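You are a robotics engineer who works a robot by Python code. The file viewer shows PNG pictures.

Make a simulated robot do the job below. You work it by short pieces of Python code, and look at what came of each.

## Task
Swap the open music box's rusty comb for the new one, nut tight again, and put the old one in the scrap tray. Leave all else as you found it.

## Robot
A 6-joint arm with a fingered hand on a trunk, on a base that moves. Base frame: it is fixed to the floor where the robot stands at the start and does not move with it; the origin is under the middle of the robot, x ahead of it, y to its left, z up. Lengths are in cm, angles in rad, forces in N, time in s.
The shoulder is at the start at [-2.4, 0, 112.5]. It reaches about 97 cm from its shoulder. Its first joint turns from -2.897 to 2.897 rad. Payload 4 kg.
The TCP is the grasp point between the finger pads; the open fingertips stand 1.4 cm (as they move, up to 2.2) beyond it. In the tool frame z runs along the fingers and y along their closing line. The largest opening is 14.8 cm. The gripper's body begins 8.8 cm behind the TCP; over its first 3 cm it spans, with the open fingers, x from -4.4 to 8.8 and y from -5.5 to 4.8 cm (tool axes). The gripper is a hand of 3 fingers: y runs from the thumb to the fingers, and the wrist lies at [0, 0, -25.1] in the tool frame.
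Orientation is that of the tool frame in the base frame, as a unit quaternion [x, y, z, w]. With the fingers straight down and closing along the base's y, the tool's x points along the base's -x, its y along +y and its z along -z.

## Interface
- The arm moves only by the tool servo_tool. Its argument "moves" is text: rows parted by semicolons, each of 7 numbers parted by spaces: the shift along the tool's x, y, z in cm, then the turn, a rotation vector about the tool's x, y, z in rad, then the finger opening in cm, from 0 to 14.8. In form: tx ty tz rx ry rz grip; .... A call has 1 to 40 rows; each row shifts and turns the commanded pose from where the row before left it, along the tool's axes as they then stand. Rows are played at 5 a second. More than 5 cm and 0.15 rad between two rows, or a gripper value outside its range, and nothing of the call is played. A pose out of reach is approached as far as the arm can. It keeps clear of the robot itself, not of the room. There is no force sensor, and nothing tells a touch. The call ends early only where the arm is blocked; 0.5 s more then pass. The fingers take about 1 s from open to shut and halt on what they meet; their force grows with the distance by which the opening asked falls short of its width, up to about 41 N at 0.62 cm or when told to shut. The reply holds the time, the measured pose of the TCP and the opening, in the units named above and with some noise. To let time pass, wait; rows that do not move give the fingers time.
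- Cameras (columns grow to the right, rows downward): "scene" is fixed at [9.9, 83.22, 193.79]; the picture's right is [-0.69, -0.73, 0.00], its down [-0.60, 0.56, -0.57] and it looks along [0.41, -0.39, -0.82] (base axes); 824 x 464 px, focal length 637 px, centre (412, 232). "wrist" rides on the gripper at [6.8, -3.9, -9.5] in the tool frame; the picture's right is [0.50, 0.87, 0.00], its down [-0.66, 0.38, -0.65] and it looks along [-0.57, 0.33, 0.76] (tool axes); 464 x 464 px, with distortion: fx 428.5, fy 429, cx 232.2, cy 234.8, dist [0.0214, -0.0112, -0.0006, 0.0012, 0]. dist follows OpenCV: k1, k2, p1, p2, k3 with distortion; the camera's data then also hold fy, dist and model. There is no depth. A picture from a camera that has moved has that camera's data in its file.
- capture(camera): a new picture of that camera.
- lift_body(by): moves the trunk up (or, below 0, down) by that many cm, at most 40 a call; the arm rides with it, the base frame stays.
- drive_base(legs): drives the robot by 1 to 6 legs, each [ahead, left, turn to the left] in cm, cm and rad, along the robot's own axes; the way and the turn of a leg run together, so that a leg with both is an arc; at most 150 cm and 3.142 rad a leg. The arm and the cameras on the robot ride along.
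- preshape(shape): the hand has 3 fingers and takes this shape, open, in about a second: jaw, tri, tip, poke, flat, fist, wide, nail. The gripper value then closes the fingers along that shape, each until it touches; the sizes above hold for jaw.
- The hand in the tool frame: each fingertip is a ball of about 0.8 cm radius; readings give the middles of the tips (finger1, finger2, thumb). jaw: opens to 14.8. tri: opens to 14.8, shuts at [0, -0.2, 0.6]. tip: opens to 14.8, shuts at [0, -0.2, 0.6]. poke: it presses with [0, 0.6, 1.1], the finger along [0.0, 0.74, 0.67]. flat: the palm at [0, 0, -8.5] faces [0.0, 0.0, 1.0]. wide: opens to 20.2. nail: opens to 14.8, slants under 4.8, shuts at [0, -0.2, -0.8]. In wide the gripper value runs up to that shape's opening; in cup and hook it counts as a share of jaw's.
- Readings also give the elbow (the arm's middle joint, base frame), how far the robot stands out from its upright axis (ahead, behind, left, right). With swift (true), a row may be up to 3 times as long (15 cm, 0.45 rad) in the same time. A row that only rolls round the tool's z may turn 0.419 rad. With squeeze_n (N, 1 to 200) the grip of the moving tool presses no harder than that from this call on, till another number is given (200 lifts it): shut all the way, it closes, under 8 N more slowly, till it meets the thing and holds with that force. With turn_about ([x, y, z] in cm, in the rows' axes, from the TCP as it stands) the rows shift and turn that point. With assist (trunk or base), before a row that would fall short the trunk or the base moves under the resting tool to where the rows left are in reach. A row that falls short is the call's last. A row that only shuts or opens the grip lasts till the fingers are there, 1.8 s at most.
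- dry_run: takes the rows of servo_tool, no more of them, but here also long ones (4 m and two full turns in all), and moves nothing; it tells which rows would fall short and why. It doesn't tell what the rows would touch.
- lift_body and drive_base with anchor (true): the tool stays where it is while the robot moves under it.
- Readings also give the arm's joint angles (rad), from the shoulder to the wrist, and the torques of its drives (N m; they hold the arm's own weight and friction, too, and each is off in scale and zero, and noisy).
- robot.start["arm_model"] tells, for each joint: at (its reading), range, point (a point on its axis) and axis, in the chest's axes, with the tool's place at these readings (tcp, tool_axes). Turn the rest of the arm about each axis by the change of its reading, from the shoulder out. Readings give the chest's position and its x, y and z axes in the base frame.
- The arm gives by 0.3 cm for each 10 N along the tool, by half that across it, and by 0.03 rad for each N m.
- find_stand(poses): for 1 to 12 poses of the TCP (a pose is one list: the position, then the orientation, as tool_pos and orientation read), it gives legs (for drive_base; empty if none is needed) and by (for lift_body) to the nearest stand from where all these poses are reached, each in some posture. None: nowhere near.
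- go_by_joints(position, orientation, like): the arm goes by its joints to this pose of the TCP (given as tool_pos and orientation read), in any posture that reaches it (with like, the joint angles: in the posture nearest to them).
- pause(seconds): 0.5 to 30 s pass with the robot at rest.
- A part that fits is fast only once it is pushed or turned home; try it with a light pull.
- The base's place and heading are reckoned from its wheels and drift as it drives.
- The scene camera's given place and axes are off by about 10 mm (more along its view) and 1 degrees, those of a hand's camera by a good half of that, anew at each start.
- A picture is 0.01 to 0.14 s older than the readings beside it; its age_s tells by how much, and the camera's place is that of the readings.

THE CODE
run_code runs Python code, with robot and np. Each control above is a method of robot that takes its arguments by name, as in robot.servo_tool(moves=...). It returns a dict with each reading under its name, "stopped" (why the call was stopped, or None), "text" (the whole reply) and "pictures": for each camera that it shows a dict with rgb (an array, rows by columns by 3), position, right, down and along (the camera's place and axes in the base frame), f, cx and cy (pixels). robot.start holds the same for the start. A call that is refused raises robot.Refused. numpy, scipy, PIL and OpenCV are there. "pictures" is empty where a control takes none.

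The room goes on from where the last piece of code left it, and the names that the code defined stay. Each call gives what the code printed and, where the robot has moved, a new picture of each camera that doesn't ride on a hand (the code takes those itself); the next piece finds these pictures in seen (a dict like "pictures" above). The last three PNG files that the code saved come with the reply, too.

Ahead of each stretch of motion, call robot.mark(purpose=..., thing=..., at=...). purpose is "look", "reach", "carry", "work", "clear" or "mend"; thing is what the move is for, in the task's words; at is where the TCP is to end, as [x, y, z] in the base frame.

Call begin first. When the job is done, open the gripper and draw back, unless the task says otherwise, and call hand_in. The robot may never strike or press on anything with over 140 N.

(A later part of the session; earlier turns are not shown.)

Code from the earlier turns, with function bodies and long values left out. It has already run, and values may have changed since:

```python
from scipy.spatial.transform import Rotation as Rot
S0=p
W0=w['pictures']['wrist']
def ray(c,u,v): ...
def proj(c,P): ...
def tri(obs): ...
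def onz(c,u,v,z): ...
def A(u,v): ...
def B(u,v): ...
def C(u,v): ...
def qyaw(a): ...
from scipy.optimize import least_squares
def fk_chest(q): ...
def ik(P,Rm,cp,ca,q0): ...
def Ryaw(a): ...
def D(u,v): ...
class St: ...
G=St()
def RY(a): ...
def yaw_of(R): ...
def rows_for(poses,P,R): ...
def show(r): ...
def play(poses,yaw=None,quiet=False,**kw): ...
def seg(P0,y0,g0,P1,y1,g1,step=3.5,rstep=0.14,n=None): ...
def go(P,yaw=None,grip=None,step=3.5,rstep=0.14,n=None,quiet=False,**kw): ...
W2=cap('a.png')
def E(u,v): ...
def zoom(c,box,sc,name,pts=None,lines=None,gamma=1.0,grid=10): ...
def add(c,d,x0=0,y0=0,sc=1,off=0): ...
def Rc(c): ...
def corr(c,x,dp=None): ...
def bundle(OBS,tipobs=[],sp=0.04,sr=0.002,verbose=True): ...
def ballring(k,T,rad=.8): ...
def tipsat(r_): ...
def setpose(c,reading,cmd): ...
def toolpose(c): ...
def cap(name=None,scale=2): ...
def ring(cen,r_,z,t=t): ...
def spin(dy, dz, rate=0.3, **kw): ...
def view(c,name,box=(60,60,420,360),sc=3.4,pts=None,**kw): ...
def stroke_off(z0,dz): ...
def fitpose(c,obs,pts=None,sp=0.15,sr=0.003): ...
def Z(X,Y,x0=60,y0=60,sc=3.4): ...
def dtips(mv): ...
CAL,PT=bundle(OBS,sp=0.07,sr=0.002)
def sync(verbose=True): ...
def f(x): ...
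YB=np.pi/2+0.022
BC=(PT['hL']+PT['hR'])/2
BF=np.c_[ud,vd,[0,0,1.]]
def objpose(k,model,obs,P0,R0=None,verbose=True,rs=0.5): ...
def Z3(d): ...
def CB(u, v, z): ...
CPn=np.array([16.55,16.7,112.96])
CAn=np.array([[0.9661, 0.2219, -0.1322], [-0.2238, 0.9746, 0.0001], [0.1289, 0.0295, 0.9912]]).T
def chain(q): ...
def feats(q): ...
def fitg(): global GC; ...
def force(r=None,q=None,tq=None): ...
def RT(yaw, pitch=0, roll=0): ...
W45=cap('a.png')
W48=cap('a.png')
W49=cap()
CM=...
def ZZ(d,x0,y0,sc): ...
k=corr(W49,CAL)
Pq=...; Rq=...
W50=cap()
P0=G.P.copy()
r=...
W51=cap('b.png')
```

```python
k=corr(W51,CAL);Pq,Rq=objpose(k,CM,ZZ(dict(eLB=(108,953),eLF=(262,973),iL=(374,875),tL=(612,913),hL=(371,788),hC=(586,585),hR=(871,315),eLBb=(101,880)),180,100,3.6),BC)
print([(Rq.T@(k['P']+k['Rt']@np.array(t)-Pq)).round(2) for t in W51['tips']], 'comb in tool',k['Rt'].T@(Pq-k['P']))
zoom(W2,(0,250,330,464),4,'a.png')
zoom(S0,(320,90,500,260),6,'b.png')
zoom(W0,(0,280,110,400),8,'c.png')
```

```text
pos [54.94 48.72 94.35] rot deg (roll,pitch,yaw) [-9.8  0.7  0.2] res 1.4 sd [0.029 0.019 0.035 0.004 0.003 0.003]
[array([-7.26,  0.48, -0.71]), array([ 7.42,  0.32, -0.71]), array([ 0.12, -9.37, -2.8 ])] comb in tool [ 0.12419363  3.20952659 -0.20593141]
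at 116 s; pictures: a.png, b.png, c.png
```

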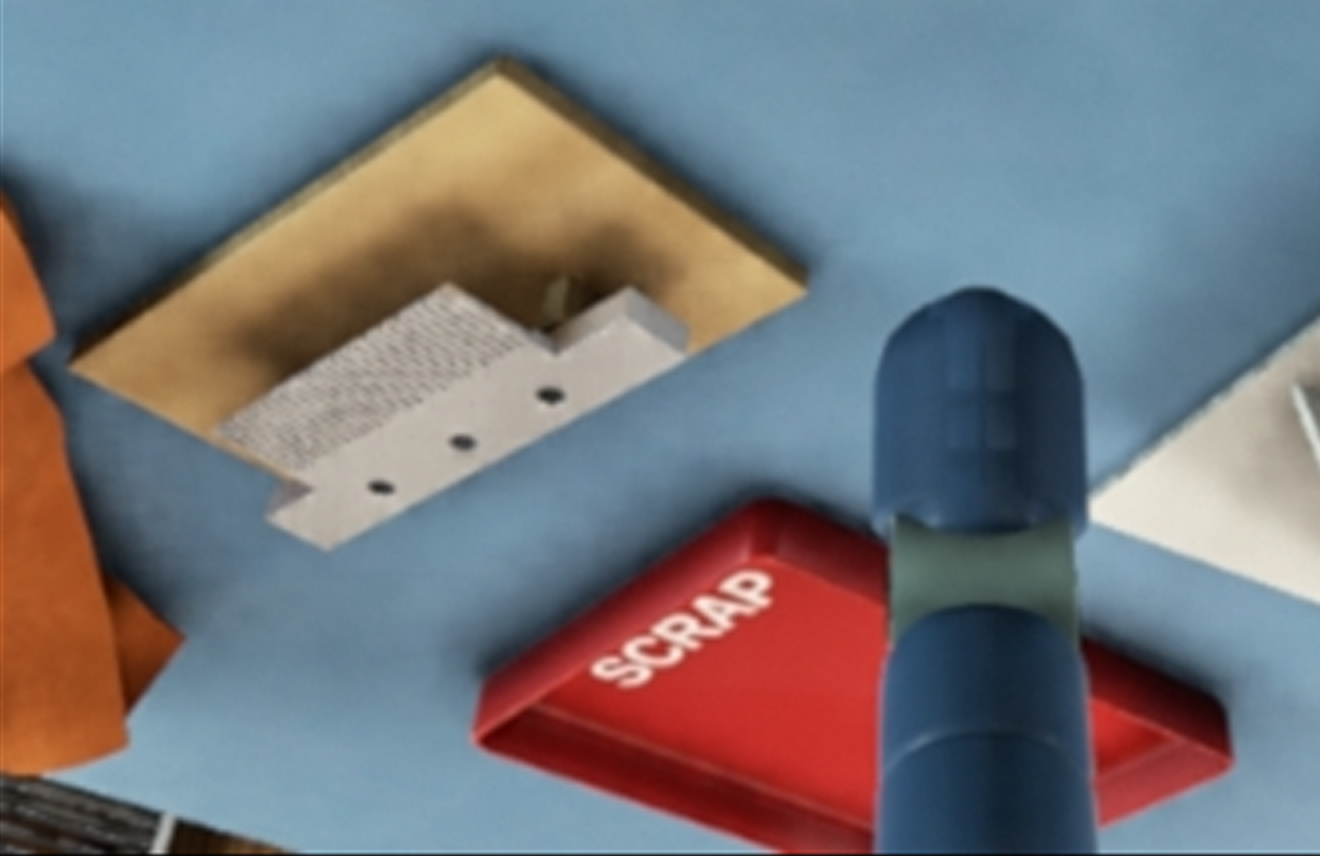

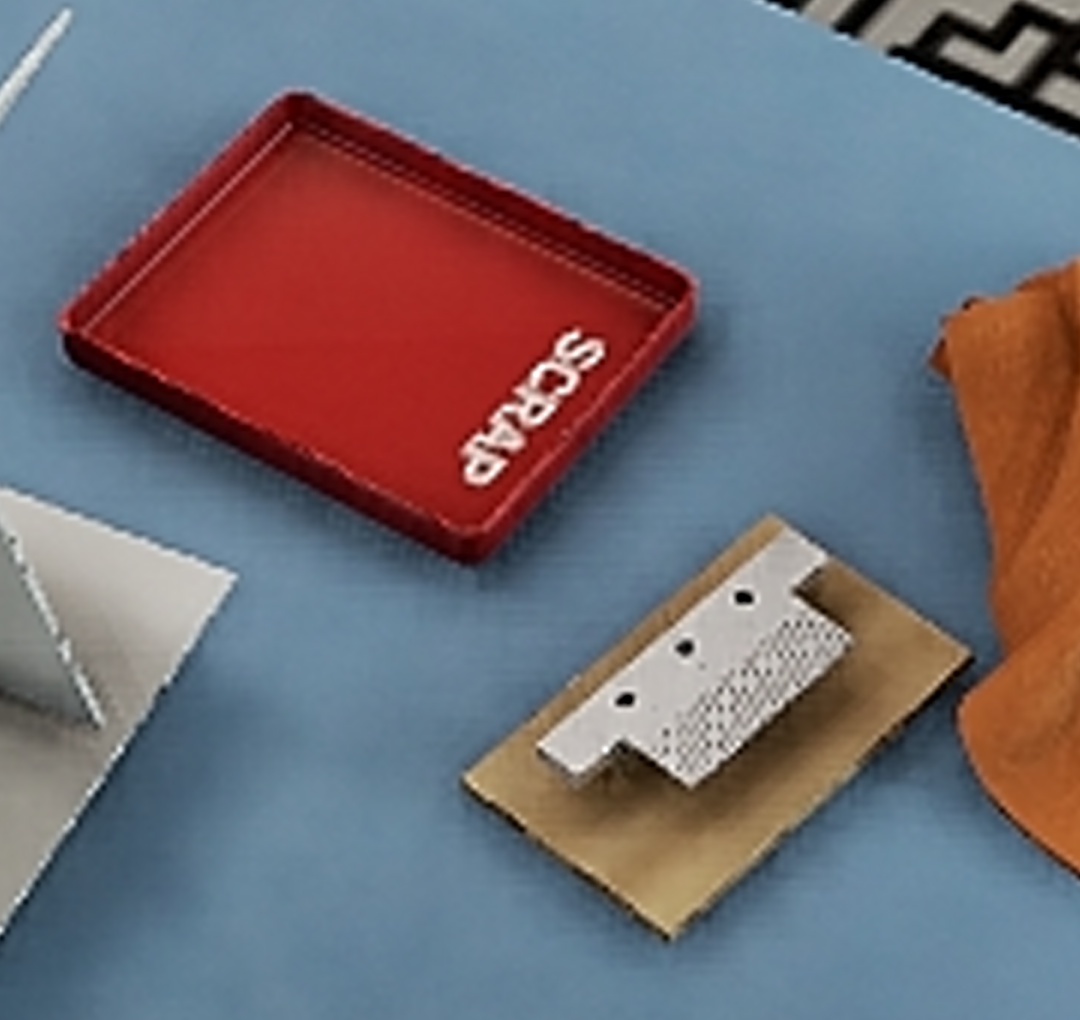

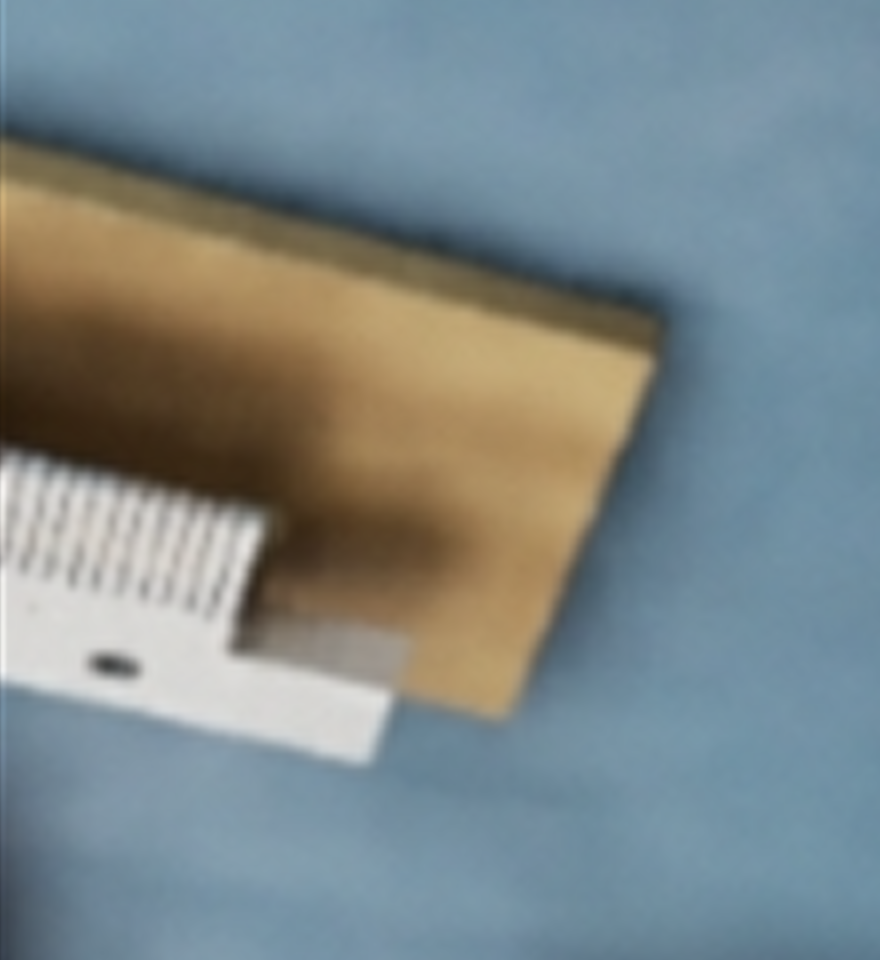

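```python
k2=corr(W2,CAL)
w2=lambda X,Y:(X/4,250+Y/4); sc_=lambda X,Y:(320+X/6,90+Y/6); a7=lambda X,Y:(320+(X+.5)/7-.5,260+(Y+.5)/7-.5)
shared=dict(nhL=(w2(550,396),sc_(625,699)),nhC=(w2(462,442),sc_(685,648)),nhR=(w2(381,488),sc_(744,598)),
 neLB=(w2(686,357),sc_(537,748)),neLF=(w2(627,316),sc_(570,777)),neRB=(w2(329,551),sc_(790,528)),neRF=(w2(266,517),sc_(828,556)),ntL=(w2(450,284),sc_(692,789)),ntR=(w2(214,433),sc_(853,636)),
 cNL=(w2(500,76),sc_(670,933)),cFL=(w2(807,293),sc_(463,779)),cNR=(w2(68,368),sc_(973,655)),
 trNL=(w2(762,556),sc_(474,532)),trNR=(w2(476,741),sc_(695,283)),trFL=(w2(1232,764),sc_(61,324)),stR=(w2(1092,516),sc_(236,575)))
known=[(PT['nut'],a7(507,327)),(PT['hL'],a7(420,440)),(PT['hR'],a7(594,288)),(PT['eRB'],a7(668,200)),(PT['eRF'],a7(714,247)),(PT['eLB'],a7(295,520)),(PT['eLF'],a7(345,562)),(PT['pRB'],a7(708,147))]
def scam(x):
    d=dict(S0);R=Rot.from_rotvec(x[3:6]).as_matrix()@Rc(S0);d['position']=S0['position']+x[:3];d['right'],d['down'],d['along']=R.T;return d
nm=list(shared)
def f(x):
    c=scam(x);P=x[6:].reshape(-1,3);res=[x[:3]/2,x[3:6]/.02]
    for p_,uv in known: res.append((proj(c,p_)[0]-uv)/.4)
    for n,p_ in zip(nm,P): res+= [(proj(k2,p_)[0]-shared[n][0])/.6,(proj(c,p_)[0]-shared[n][1])/.4]
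    D_=dict(zip(nm,P))
    res.append([(D_[n][2]-84.5)/.12 for n in ('cNL','cFL','cNR')]+[(D_['stR'][2]-84.3)/.15])
    res.append([(np.linalg.norm(D_['neLB']-D_['neRB'])-13.48)/.1])
    return np.concatenate(res)
P0=np.array([tri([(k2,*shared[n][0]),(S0,*shared[n][1])])[0] for n in nm])
q=least_squares(f,np.r_[np.zeros(6),P0.ravel()]);SC=scam(q.x);NP=dict(zip(nm,q.x[6:].reshape(-1,3)))
print(q.x[:6].round(3),np.abs(q.fun).max())
for n in nm: print(n,NP[n].round(2))
zr=np.mean([NP[n][2] for n in('trNL','trNR','trFL')]);print('trFR',onz(SC,*sc_(297,93),zr))
print('tray floor corners',[onz(SC,*sc_(*uv),84.3) for uv in [(293,125),(672,308),(85,330)]])
for z in (105,110,115,120): print('board top corner',z,onz(SC,331,93,z),onz(SC,200,258,z))
print('cloth',[onz(SC,*uv,85) for uv in [(477,145),(485,190),(480,208),(503,238)]])
```

```text
[ 2.238  1.901  2.45  -0.006 -0.003 -0.011] 2.836292038825121
nhL [70.19 24.93 86.97]
nhC [70.34 21.73 86.97]
nhR [70.48 18.59 87.05]
neLB [70.92 28.65 86.94]
neLF [68.92 28.74 87.06]
neRB [71.67 15.14 87.11]
neRF [69.79 14.84 86.91]
ntL [65.85 25.97 86.78]
ntR [66.5  16.91 86.91]
cNL [63.12 29.74 84.51]
cFL [73.06 30.38 84.52]
cNR [64.08 12.85 84.6 ]
trNL [80.42 22.86 85.8 ]
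trNR [83.61  7.97 85.96]
trFL [99.1  27.34 86.04]
stR [86.12 30.2  84.35]
trFR [102.37  12.13  85.93]
tray floor corners [array([102.42,  12.42,  84.3 ]), array([84.31,  8.41, 84.3 ]), array([99.58, 25.99, 84.3 ])]
board top corner 105 [ 95.02  28.03 105.  ] [ 79.26  70.09 105.  ]
board top corner 110 [ 90.48  31.16 110.  ] [ 75.58  70.91 110.  ]
board top corner 115 [ 85.94  34.29 115.  ] [ 71.9   71.74 115.  ]
board top corner 120 [ 81.4   37.42 120.  ] [ 68.22  72.56 120.  ]
cloth [array([75.66,  2.06, 85.  ]), array([65.18, 10.81, 85.  ]), array([62.53, 15.35, 85.  ]), array([53.74, 17.74, 85.  ])]
at 116 s; pictures: none, as the robot has not moved
```

```python
PIN=np.array([0,3.45,.55])
def RP(yaw,phi): return RY(yaw)*Rot.from_rotvec([phi,0,0])
def pp(C_,yaw,phi,g,pin=None):
    R=RP(yaw,phi);return (np.array(C_,float)-R.apply(PIN if pin is None else pin),R,g)
from scipy.interpolate import CubicSpline
def smooth(way,n,ease=True):
    way=np.array(way,float);d=np.r_[0,np.cumsum(np.linalg.norm(np.diff(way[:,:3],axis=0),axis=1)+1e-6)]
    from scipy.interpolate import PchipInterpolator
    cs=PchipInterpolator(d,way);t=np.arange(1,n+1)/n
    if ease: t=0.35*t+0.65*(t*t*(3-2*t))
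    return cs(t*d[-1])
C0=G.P+G.R.apply(PIN);YT=np.radians(13+33)
way=[[*C0,YB,0],[56.5,46.5,95.5,YB-.03,0.0],[62,38,96,1.35,.04],[72,26,95,1.05,.14],[84,18.5,92,.85,.27],[90.5,17.1,89.3,YT,.31]]
ps=[pp(w_[:3],w_[3],w_[4],0) for w_ in smooth(way,20)]
ps2=ps+[pp([90.5,17.1,85.1],YT,.31,0)]
print(robot.dry_run(moves=rows_for(ps2,G.P,G.R))['text'])
print(max(np.linalg.norm(a[0]-b[0]) for a,b in zip(ps,ps[1:])))
for p_ in ps2[::4]+ps2[-1:]: print(p_[0].round(1),(p_[0]+p_[1].apply([0,0,-25])).round(1),ik(p_[0],p_[1].as_matrix(),CPn,CAn,r['joint angles']))
```

```text
every row is in reach
fingertips at the last pose, as now bent (base frame): [[85.3, 11.8, 85.1], [95.7, 22.2, 85.1], [97.4, 10.4, 87.7]]
3.4894968607341457
[58.7 48.2 94.9] [ 58.7  48.2 119.9] (array([-0.45,  0.44,  0.  ,  1.81, -0.08,  0.77, -2.42]), 0.0)
[63.2 41.  96.5] [ 62.7  41.1 121.5] (array([-0.29,  0.4 ,  0.  ,  1.82, -0.07,  0.78, -2.46]), 0.0)
[70.2 29.9 96.5] [ 68.2  30.7 121.4] (array([-0.04,  0.42,  0.  ,  1.78, -0.09,  0.74, -2.42]), 0.0)
[79.4 20.4 95.3] [ 75.5  23.2 119.8] (array([ 0.13,  0.57,  0.  ,  1.55, -0.16,  0.75, -2.31]), 0.0)
[88.5 15.7 92.7] [ 83.3  20.5 116.7] (array([ 0.18,  0.81,  0.  ,  1.18, -0.24,  0.83, -2.2 ]), 0.0)
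[92.7 14.9 86.7] [ 87.3  20.2 110.5] (array([ 0.18,  1.03,  0.  ,  0.92, -0.26,  0.86, -2.18]), 0.0)
[92.7 14.9 86.7] [ 87.3  20.2 110.5] (array([ 0.18,  1.03,  0.  ,  0.92, -0.26,  0.86, -2.18]), 0.0)
at 118 s; pictures: scene
```

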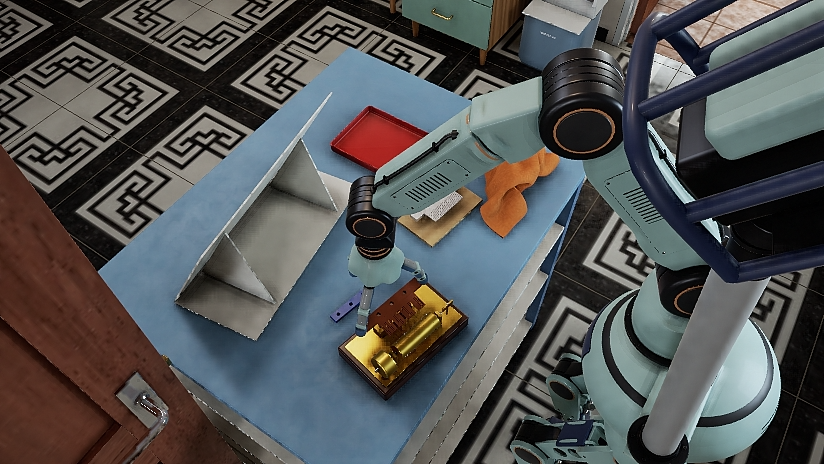

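```python
robot.mark(purpose='carry',thing='rusty comb',at=[92.8,14.6,86.7])
way[-1][:2]=[90.6,16.8]
ps=[pp(w_[:3],w_[3],w_[4],0) for w_ in smooth(way,20)]
r=play(ps,YT);print(force(r))
W52=cap('a.png')
k=corr(W52,CAL)
TR=np.array([[80.42,22.86,85.93],[83.61,7.97,85.93],[102.37,12.13,85.93],[99.1,27.34,85.93],[80.42,22.86,85.93]])
L=np.concatenate([np.linspace(a,b,20) for a,b in zip(TR,TR[1:])]);pr=proj(k,L)
zoom(W52,(0,0,464,464),2,'a.png',pts=pr[(np.abs(pr).max(1)<600)&((L-k['position'])@k['along']>5)])
```

```text
t 122.1 pos [92.94, 14.51, 90.62] cmd [92.84 14.63 90.88] q [-0.387, 0.909, -0.142, 0.06] yaw 0.805/0.803 open 14.07 stopped None
  tips [[7.39, 3.55, 0.5], [-7.29, 3.42, 0.63], [0.0, -6.5, 0.98]] j [0.192, 0.972, 0.0, 0.916, -0.248, 0.92, -2.206] tq [0.79, -26.82, 0.2, -8.34, -0.61, -0.26, 0.1]
(array([-0.3,  0.7, -3.4]), array([ 0.41, -3.34, -0.87, -0.4 , -0.29,  0.05]))
at 122 s; pictures: scene, a.png
```

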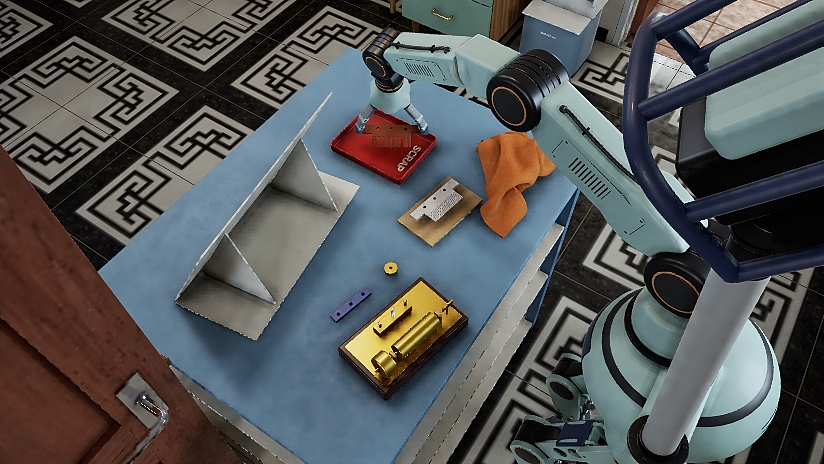

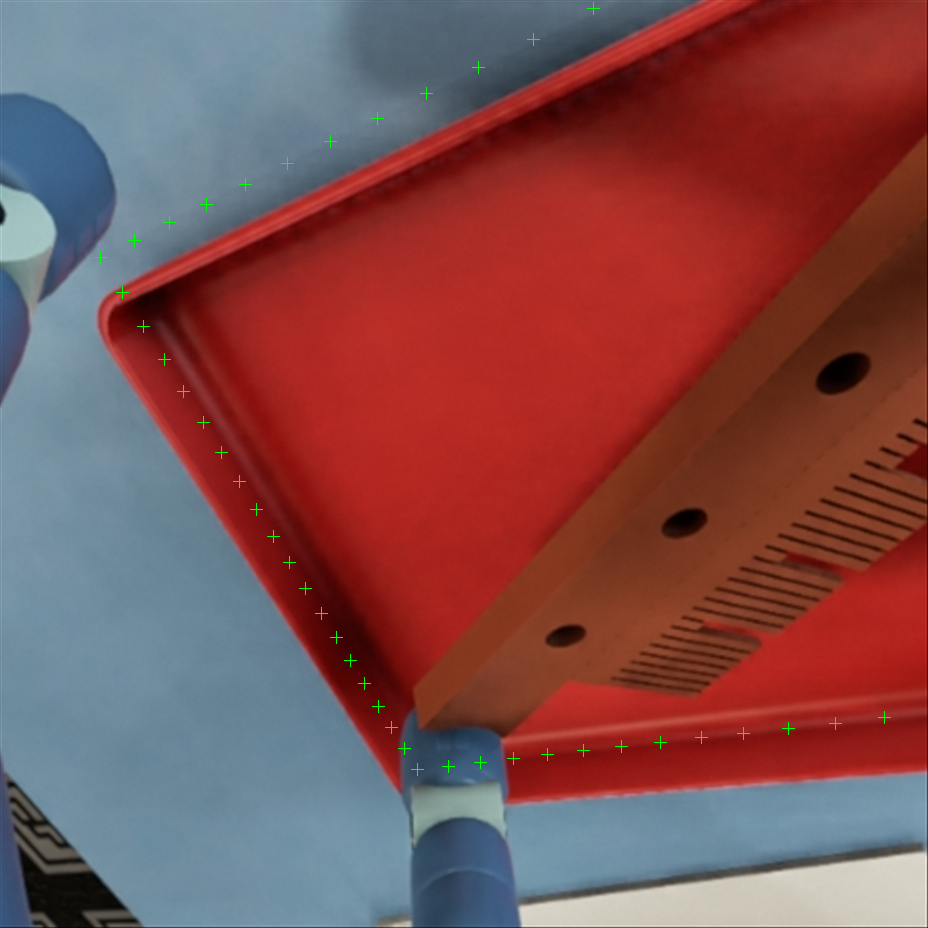

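```python
k52=corr(W52,CAL);h=lambda X,Y:(X/2,Y/2)
E_=[(k52,'R',h(130,293)),(k52,'R',h(400,156)),(k52,'R',h(720,2)),(k52,'F',h(110,347)),(k52,'F',h(250,565)),(k52,'F',h(398,790)),(k52,'L',h(515,802)),(k52,'L',h(920,770)),
(SC,'R',sc_(320,95)),(SC,'R',sc_(680,270)),(SC,'F',sc_(275,100)),(SC,'F',sc_(68,310)),(SC,'L',sc_(80,335)),(SC,'L',sc_(455,528)),(SC,'N',sc_(495,520)),(SC,'N',sc_(688,305)),
(k2,'N',w2(490,730)),(k2,'N',w2(740,563)),(k2,'L',w2(790,565)),(k2,'L',w2(1215,752)),(k2,'R',w2(500,752)),(k2,'R',w2(780,853)),(k2,'F',w2(1215,772)),(k2,'F',w2(1105,824))]
def f(x):
    cx,cy,th,ha,hb,z=x;a=np.array([np.cos(th),np.sin(th),0]);b=np.array([-a[1],a[0],0]);c0=np.array([cx,cy,z]);res=[]
    for c,sd,uv in E_:
        Q,dr={'R':(c0-b*hb,a),'L':(c0+b*hb,a),'F':(c0+a*ha,b),'N':(c0-a*ha,b)}[sd]
        o,d=ray(c,*uv);n=np.cross(d,dr);res.append((Q-o)@n/np.linalg.norm(n)*(3 if c is k52 else 1))
    return res
q=least_squares(f,[91.4,17.6,.23,9.7,7.7,86]);print(q.x.round(2),q.fun.round(2))
print('floor edge',[onz(k52,*h(*uv),84.3) for uv in [(185,312),(380,660),(520,738),(920,692)]])
print('pinch centre',k52['P']+k52['Rt']@PIN)
```

```text
[91.   18.3   0.23 10.19  7.79 86.61] [ 0.22 -0.09  0.01 -0.03 -0.24 -0.25  0.04  0.03 -0.5  -0.28  0.35  0.32
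 -0.27 -0.14 -0.18  0.08  0.02  0.1   0.21  0.13  0.25  0.11  0.61  0.52]
floor edge [array([102.11,  14.02,  84.3 ]), array([100.15,  24.82,  84.3 ]), array([96.52, 27.66, 84.3 ]), array([86.36, 25.31, 84.3 ])]
pinch centre [90.61224617 16.74310852 89.14165587]
at 122 s; pictures: none, as the robot has not moved
```

```python
way=[([90.7,17.0,88.2],.33),([90.7,17.1,87.2],.35),([90.7,17.1,86.5],.36),([90.7,17.1,86.0],.36),([90.7,17.1,85.65],.36)]
r=play([pp(c_,YT,f_,0) for c_,f_ in way],YT);print(force(r))
W53=cap('a.png')
k=corr(W53,CAL);print('pinch centre',k['P']+k['Rt']@PIN)
```

```text
t 125.5 pos [92.88, 15.05, 87.32] cmd [92.88 14.99 87.38] q [-0.385, 0.906, -0.164, 0.069] yaw 0.803/0.803 open 14.07 stopped None
  tips [[7.39, 3.55, 0.5], [-7.29, 3.42, 0.63], [0.0, -6.5, 0.98]] j [0.171, 0.997, 0.0, 0.976, -0.33, 0.817, -2.117] tq [0.8, -25.6, 0.15, -8.15, -0.35, -0.14, 0.01]
(array([-0.2,  0.3, -2.5]), array([ 0.47, -2.11, -0.91, -0.14, -0.17, -0.04]))
pinch centre [90.68472459 17.16095868 85.59361773]
at 126 s; pictures: scene, a.png
```

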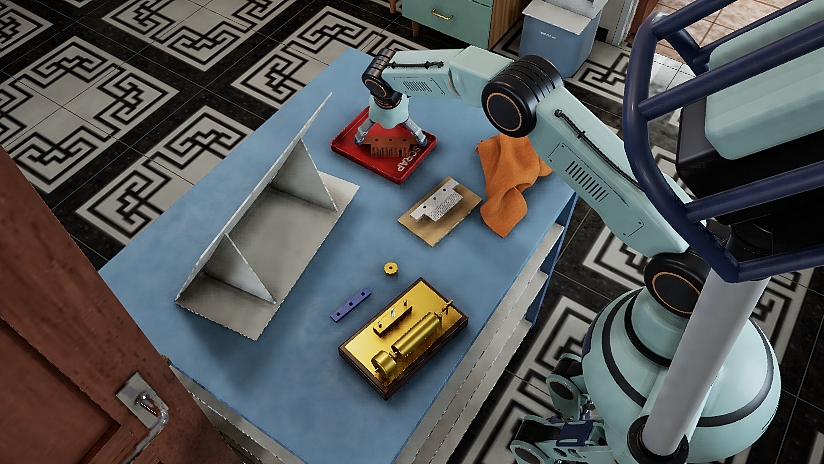

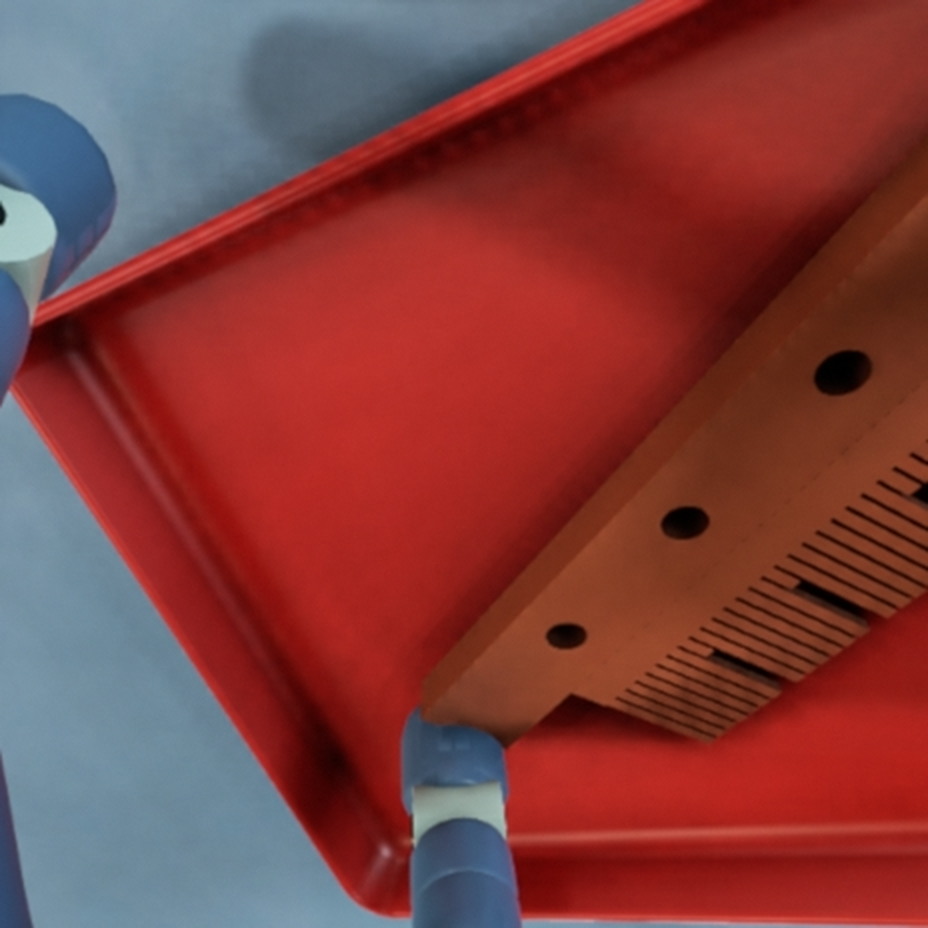

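```python
k=corr(W53,CAL)
RB=Rot.from_euler('z',YT-YB).as_matrix()@BF
Pq,Rq=objpose(k,CM,ZZ(dict(eLB=(422,720),eLF=(508,749),iL=(571,695),tL=(708,742),hL=(566,636),hC=(685,522),hR=(843,372),eLBb=(423,683)),0,0,2),[90.5,17.3,86],RB)
print('tooth tips',Pq+Rq@[0,4.2,-.2],'spine bottom',Pq+Rq@[0,.98,-.85],'tips',[(k['P']+k['Rt']@np.array(t)).round(2) for t in W53['tips']])
```

```text
pos [90.58 17.14 86.24] rot deg (roll,pitch,yaw) [-19.5  -0.2  -0. ] res 2.0 sd [0.007 0.025 0.045 0.004 0.004 0.002]
tooth tips [87.78438643 19.85018792 84.64907502] spine bottom [90.12362596 17.59043361 85.10991001] tips [array([85.48, 11.91, 85.61]), array([95.78, 22.38, 85.53]), array([97.51, 10.6 , 88.67])]
at 126 s; pictures: none, as the robot has not moved
```

```python
robot.mark(purpose='clear',thing='rusty comb',at=[91,15.5,92])
way=[([90.7,17.1,85.48],.36,0),([90.8,17.0,85.45],.36,15.2),([90.95,16.85,85.4],.36,16.0),([91.05,16.75,85.35],.36,16.8),([91.1,16.7,85.35],.36,17.6)]
r=play([pp(c_,YT,f_,g) for c_,f_,g in way],YT);print(force(r))
W54=cap('a.png')
```

```text
t 127.1 pos [93.28, 14.61, 87.13] cmd [93.28 14.59 87.08] q [-0.385, 0.906, -0.164, 0.07] yaw 0.804/0.803 open 17.28 stopped None
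  tips [[8.29, 4.87, -0.35], [-8.28, 4.78, -0.33], [0.03, -9.62, -0.31]] j [0.176, 1.016, 0.0, 0.948, -0.323, 0.824, -2.128] tq [0.75, -25.39, 0.15, -7.08, -0.5, -0.29, 0.09]
(array([-0.8,  0.7, -0.7]), array([ 0.4 , -1.78,  0.18, -0.29, -0.32,  0.04]))
at 127 s; pictures: scene, a.png
```

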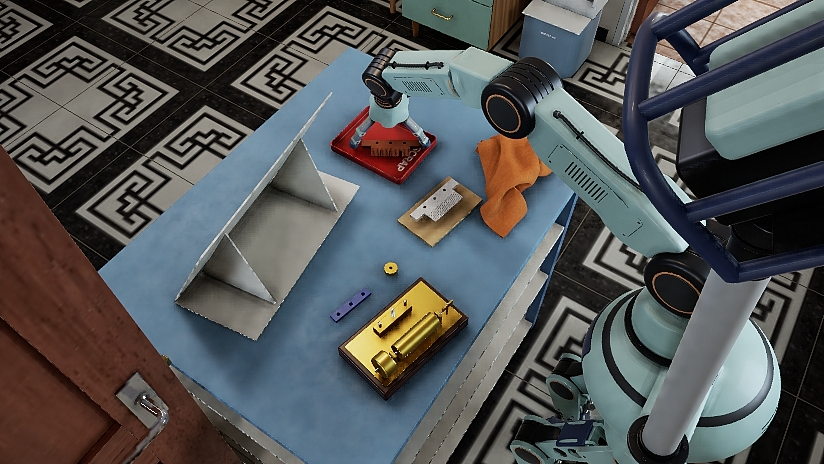

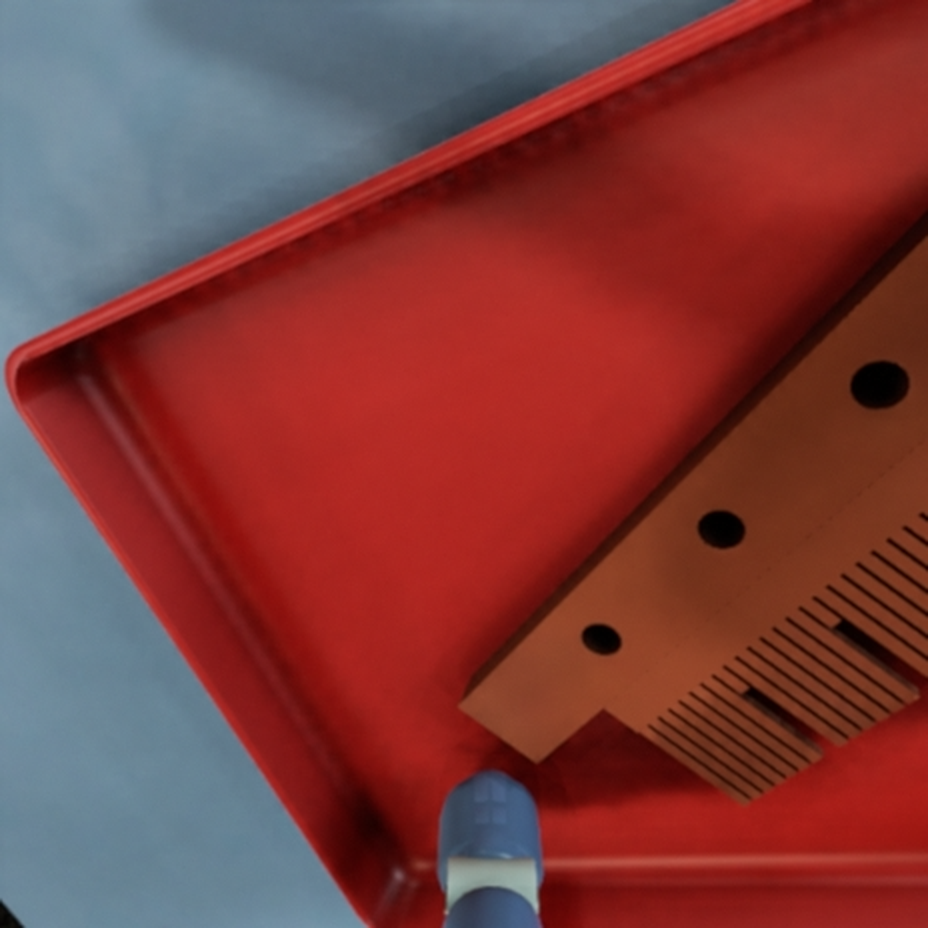

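```python
PIN2=np.array([0,4.45,0.1])
un=NP['nhL']-NP['nhR'];un[2]=0;un/=np.linalg.norm(un);vn=np.array([-un[1],un[0],0]);YN=np.arctan2(un[1],un[0]);print(YN)
NC=(NP['nhL']+NP['nhR']+NP['nhC'])/3
C0=G.P+G.R.apply(PIN2);Ct=NC+vn*.55
robot.mark(purpose='reach',thing='new comb',at=pp([Ct[0],Ct[1],86.55],YN,.25,0,PIN2)[0].round(1).tolist())
way=[[*C0,YT,.36,17.6],[C0[0]-.2,C0[1],88.5,YT,.36,17.6],[87,18,91.3,YT+.12,.34,18.2],[78,20.3,92.2,1.3,.28,18.6],[Ct[0]+1,Ct[1],91.6,YN-.02,.25,18.6],[Ct[0],Ct[1],90.3,YN,.25,18.6]]
ps=[pp(w_[:3],w_[3],w_[4],w_[5],PIN2) for w_ in smooth(way,14)]
print(max((a[1].inv()*b[1]).magnitude() for a,b in zip(ps,ps[1:])),max(np.linalg.norm(a[0]-b[0]) for a,b in zip(ps,ps[1:])))
r=play(ps,YN);print(force(r))
W55=cap('a.png')
view(W55,'b.png',box=(180,60,464,400),sc=3.4,pts=[NP[n] for n in nm if n[0]=='n'])
```

```text
1.6158979766074735
0.10456208144128211 2.487195622193762
t 130.5 pos [74.0, 22.17, 91.55] cmd [74.07 21.92 91.5 ] q [0.713, -0.69, 0.097, -0.082] yaw 1.600/1.616 open 18.71 stopped None
  tips [[8.83, 5.1, -0.56], [-8.68, 5.03, -0.7], [-0.06, -9.96, -0.69]] j [0.119, 0.48, 0.0, 1.88, -0.066, 0.401, -3.007] tq [0.82, -17.99, 0.15, -6.11, -0.16, -0.17, -0.01]
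(array([-0.8,  0.6, -0.5]), array([ 0.66, -0.46, -0.49,  0.05, -0.2 , -0.06]))
at 130 s; pictures: scene, a.png, b.png
```

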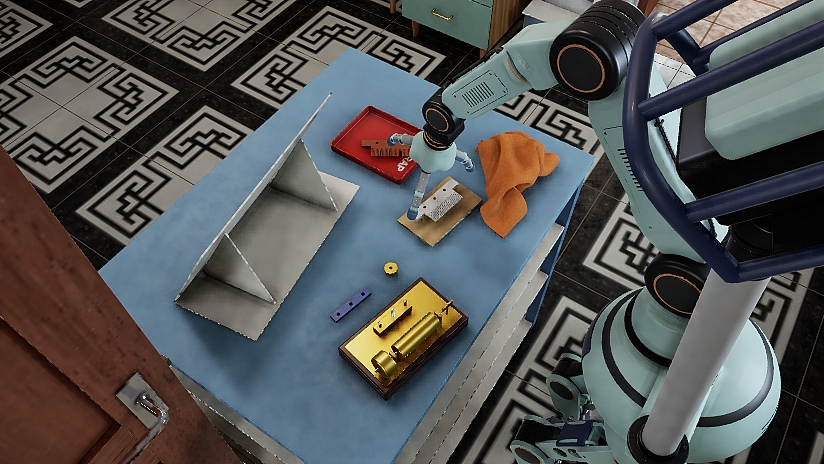

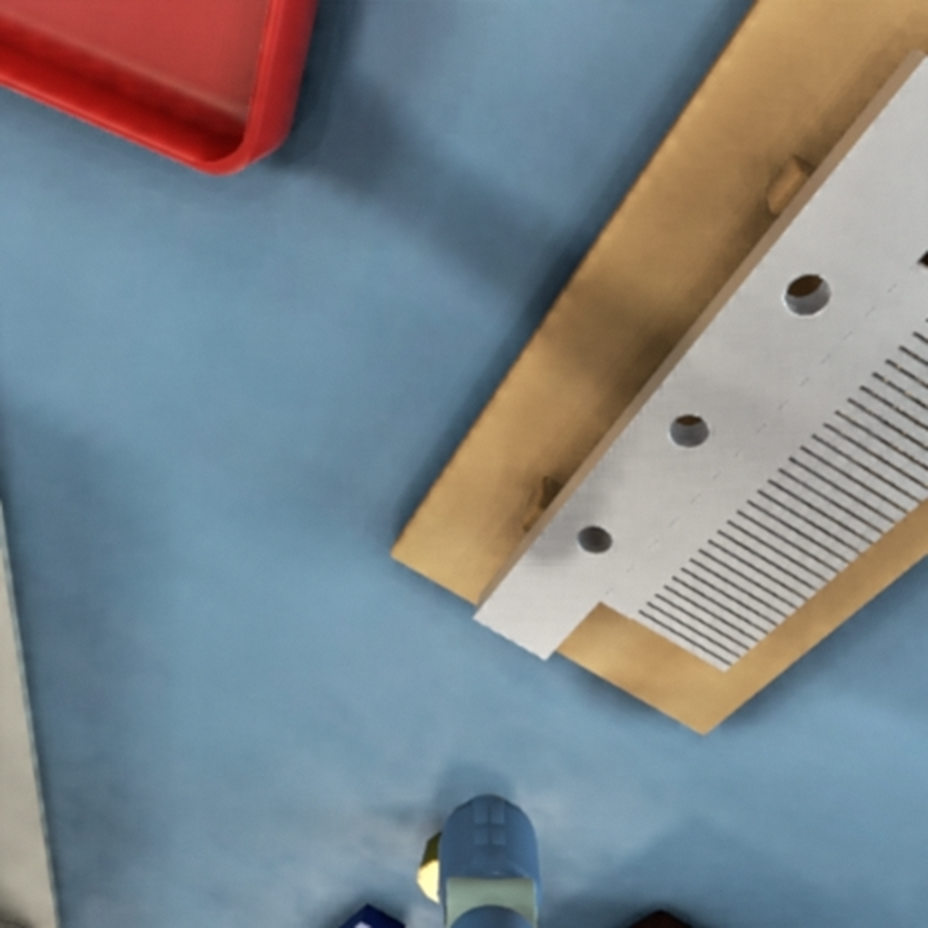

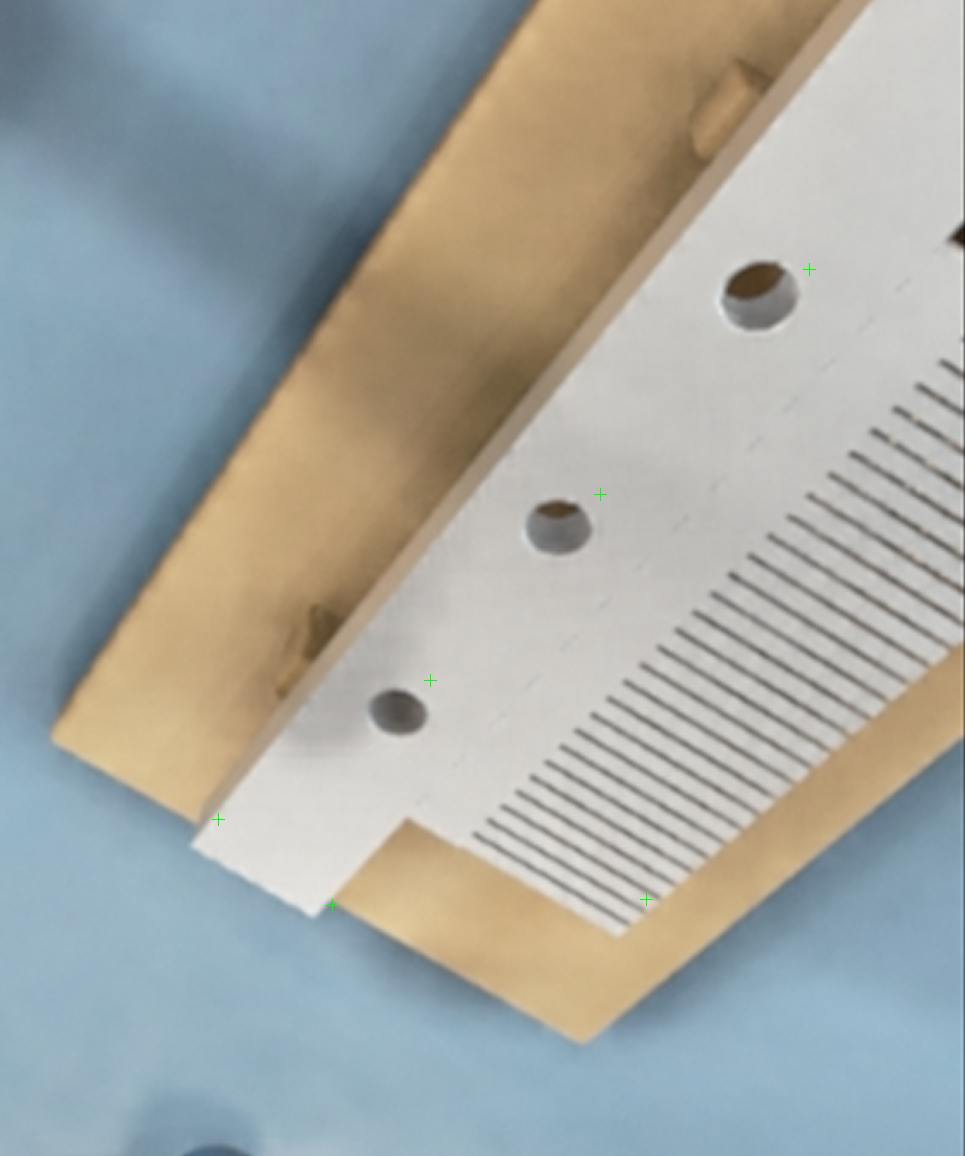

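```python
print(r['text'].split('elbow')[1][:330])
setpose(W55,r['tool_pos'],r['tool_pos']);W55['_d']=np.zeros(3);setpose(W55,r['tool_pos'],r['tool_pos'])
k=corr(W55,CAL)
obs=ZZ(dict(eLB=(190,845),eLF=(315,917),iL=(408,817),tL=(621,937),hL=(398,711),hC=(559,527),hR=(760,296)),180,60,3.4);obs['eRB']=np.array([924/2,57/2]);obs['iR']=np.array([180+948/3.4,60+240/3.4])
Pn,Rn=objpose(k,CM,obs,NC)
Pn,Rn=objpose(k,CM,obs,NC,rs=0.02)
print([ (n,tri([(k,*obs[n]),(k2,*shared['n'+n][0])])) for n in ('hL','hC','hR','eLB','eLF','tL')])
P_,R_=sync()
def ikq(P,R):
    idx=[0,1,3,4,5,6]
    def f(x):
        q=np.zeros(7);q[idx]=x;p_,R_=fk_chest(q)
        return np.r_[CPn+CAn@p_-P,20*Rot.from_matrix((CAn@R_).T@R.as_matrix()).as_rotvec()]
    x=least_squares(f,np.array(G.last['joint angles'])[idx]).x
    return x.round(3)
print('now',ikq(np.array(r['tool_pos']),Rot.from_quat(r['orientation'])))
for yaw in (1.60,1.58):
  for phi in (.25,.2,.15):
    for side in (0,.015,-.015):
        P,R,_=pp([69.9,22.2,86.55],yaw,phi,0,PIN2);R=Rot.from_rotvec([side,0,0])*R
        print(yaw,phi,side,ikq(P,R))
```

```text
: [44.1, 20.38, 141.05]
joints allow a turn about the tool's z of: [6.109, 0.0]
trunk travel left (down, up): [-27.5, 4.2]
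robot x, y, heading: [21.47, 17.56, 0.224]
stands out: [62.4, 27.8, 35.3, 26.0]
chest position: [16.55, 16.73, 112.86]
chest axes: [[0.9661, 0.2219, -0.1321], [-0.2238, 0.9746, 0.0], [0.1288, 0.0295, 0.9912]
pos [70.5  22.26 87.33] rot deg (roll,pitch,yaw) [ 0.6 -0.4  2.5] res 2.3 sd [0.012 0.007 0.03  0.006 0.005 0.002]
pos [70.49 22.26 87.33] rot deg (roll,pitch,yaw) [ 0.5 -0.4  2.5] res 2.3 sd [0.011 0.007 0.03  0.006 0.004 0.002]
[('hL', (array([70.1 , 25.35, 87.24]), [0.22, 0.22])), ('hC', (array([70.26, 22.17, 87.19]), [0.24, 0.24])), ('hR', (array([70.47, 18.98, 87.19]), [0.23, 0.23])), ('eLB', (array([70.86, 29.  , 87.24]), [0.22, 0.22])), ('eLF', (array([68.86, 28.94, 87.21]), [0.18, 0.18])), ('tL', (array([65.69, 26.47, 87.12]), [0.16, 0.16]))]
sync [74.063 21.926 91.499] [ 0.7171 -0.6857  0.0862 -0.0901] was [74.07  21.917 91.498] [-0.7172  0.6856 -0.0861  0.0901]
now [ 0.12   0.48   1.881 -0.073  0.399 -3.001]
1.6 0.25 0 [ 1.280e-01  5.600e-01  1.876e+00 -3.000e-03  3.250e-01 -3.068e+00]
1.6 0.25 0.015 [ 0.136  0.56   1.877  0.052  0.323 -3.123]
1.6 0.25 -0.015 [ 0.121  0.56   1.874 -0.056  0.328 -3.014]
1.6 0.2 0 [ 0.13   0.58   1.827  0.008  0.403 -3.08 ]
1.6 0.2 0.015 [ 0.138  0.58   1.829  0.052  0.401 -3.124]
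1.6 0.2 -0.015 [ 0.123  0.581  1.826 -0.035  0.405 -3.036]
1.6 0.15 0 [ 0.132  0.603  1.778  0.016  0.479 -3.088]
1.6 0.15 0.015 [ 0.139  0.603  1.779  0.052  0.478 -3.125]
1.6 0.15 -0.015 [ 0.125  0.604  1.777 -0.021  0.482 -3.051]
1.58 0.25 0 [ 0.128  0.56   1.876 -0.019  0.326 -3.032]
1.58 0.25 0.015 [ 0.135  0.56   1.877  0.035  0.323 -3.087]
1.58 0.25 -0.015 [ 0.12   0.561  1.874 -0.072  0.329 -2.979]
1.58 0.2 0 [ 1.300e-01  5.800e-01  1.827e+00 -2.000e-03  4.030e-01 -3.051e+00]
1.58 0.2 0.015 [ 0.137  0.58   1.829  0.042  0.401 -3.095]
1.58 0.2 -0.015 [ 0.123  0.581  1.826 -0.045  0.406 -3.007]
1.58 0.15 0 [ 0.132  0.603  1.778  0.009  0.48  -3.063]
1.58 0.15 0.015 [ 0.139  0.603  1.779  0.046  0.478 -3.1  ]
1.58 0.15 -0.015 [ 0.125  0.604  1.777 -0.027  0.482 -3.026]
at 130 s; pictures: scene
```

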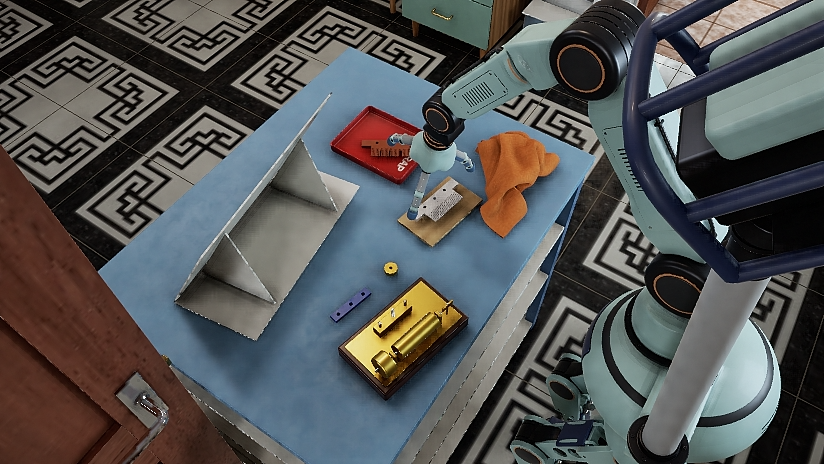

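```python
robot.mark(purpose='reach',thing='new comb',at=[74.1,22.4,88.0])
r=robot.drive_base(legs=[[0,-9,0]],anchor=True);G.last=r;print(r['text'])
G.P,G.R=sync()
CPn=np.array(r['chest position']);CAn=np.array(r['chest axes']).T
W56=cap()
k=corr(W56,CAL)
view(W56,'b.png',box=(180,10,464,400),sc=3,pts=[Pn+Rn@np.array(CM[n]) for n in CM])
```

```text
clock: 130.9
tool_pos: [74.01, 22.16, 91.55]
orientation: [0.713, -0.69, 0.097, -0.082]
opening: 18.71
shape: wide
fingertips: [[8.83, 5.1, -0.56], [-8.68, 5.03, -0.7], [-0.06, -9.96, -0.69]]
joint angles: [0.12, 0.48, 0.0, 1.88, -0.065, 0.401, -3.009]
joint torques: [0.42, -17.79, 0.11, -6.04, -0.2, -0.26, 0.05]
elbow: [44.1, 20.38, 141.05]
trunk travel left (down, up): [-27.5, 4.2]
robot x, y, heading: [21.47, 17.56, 0.224]
stands out: [62.4, 27.8, 35.3, 26.0]
chest position: [16.56, 16.74, 112.86]
chest axes: [[0.9661, 0.2219, -0.1322], [-0.2238, 0.9746, 0.0], [0.1289, 0.0296, 0.9912]]
cut short: leg 1
sync [74.033 22.195 91.551] [ 0.7128 -0.6899  0.0956 -0.0826] was [74.07  21.917 91.498] [-0.7172  0.6856 -0.0861  0.0901]
at 131 s; pictures: scene, b.png
```

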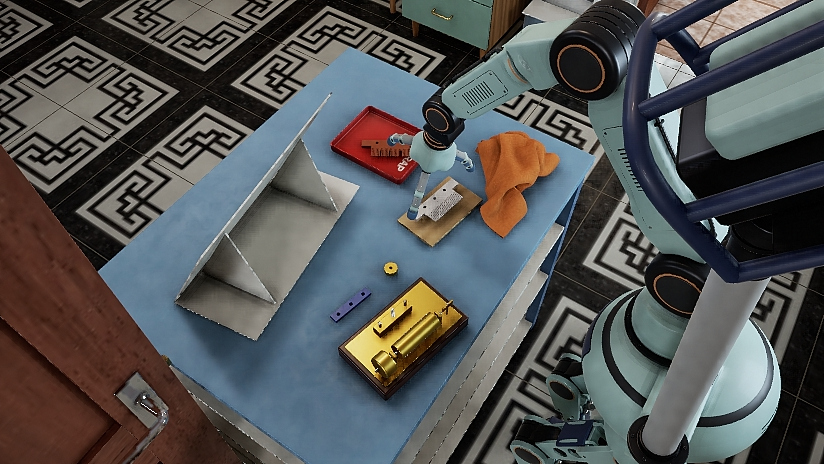

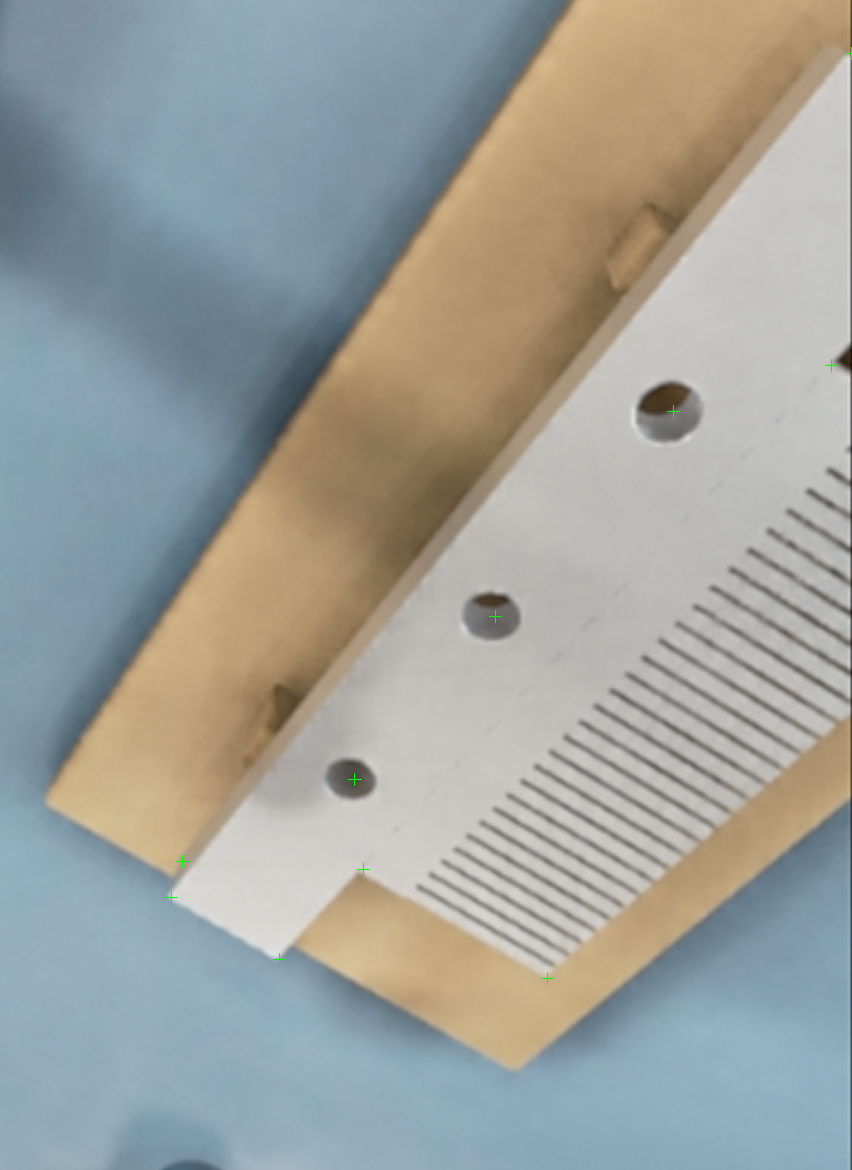

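```python
r=play([(G.P,G.R*Rot.from_rotvec([0,0,.14]),18.6)])
r=robot.drive_base(legs=[[0,-9,0]],anchor=True);G.last=r;print(r['text'])
G.P,G.R=sync()
CPn=np.array(r['chest position']);CAn=np.array(r['chest axes']).T
W56=cap()
k=corr(W56,CAL)
view(W56,'b.png',box=(180,10,464,400),sc=3,pts=[Pn+Rn@np.array(CM[n]) for n in CM])
```

```text
t 131.5 pos [74.01, 22.16, 91.55] cmd [74.03 22.2  91.55] q [-0.663, 0.738, -0.088, 0.088] yaw 1.465/1.616 open 18.71 stopped None
  tips [[8.83, 5.1, -0.56], [-8.68, 5.03, -0.7], [-0.06, -9.96, -0.69]] j [0.119, 0.48, 0.0, 1.878, -0.066, 0.407, -2.868] tq [0.01, -17.53, 0.04, -6.18, -0.27, -0.21, 0.08]
clock: 134.2
tool_pos: [74.1, 21.93, 91.58]
orientation: [-0.664, 0.737, -0.089, 0.087]
opening: 18.71
shape: wide
fingertips: [[8.83, 5.1, -0.56], [-8.68, 5.03, -0.7], [-0.06, -9.96, -0.69]]
joint angles: [-0.07, 0.476, 0.0, 1.885, -0.234, 0.424, -2.539]
joint torques: [-0.29, -17.64, 0.11, -5.93, -0.33, -0.2, 0.08]
elbow: [45.16, 15.28, 141.16]
trunk travel left (down, up): [-27.5, 4.2]
robot x, y, heading: [23.62, 9.01, 0.228]
stands out: [62.1, 27.8, 35.3, 26.0]
chest position: [18.68, 7.49, 112.95]
chest axes: [[0.9658, 0.2231, -0.1322], [-0.2251, 0.9743, 0.0002], [0.1289, 0.0296, 0.9912]]
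sync [74.122 21.919 91.556] [-0.6642  0.7371 -0.0889  0.0877] was [74.033 22.195 91.551] [ 0.6628 -0.738   0.0896 -0.0891]
at 134 s; pictures: scene, b.png
```

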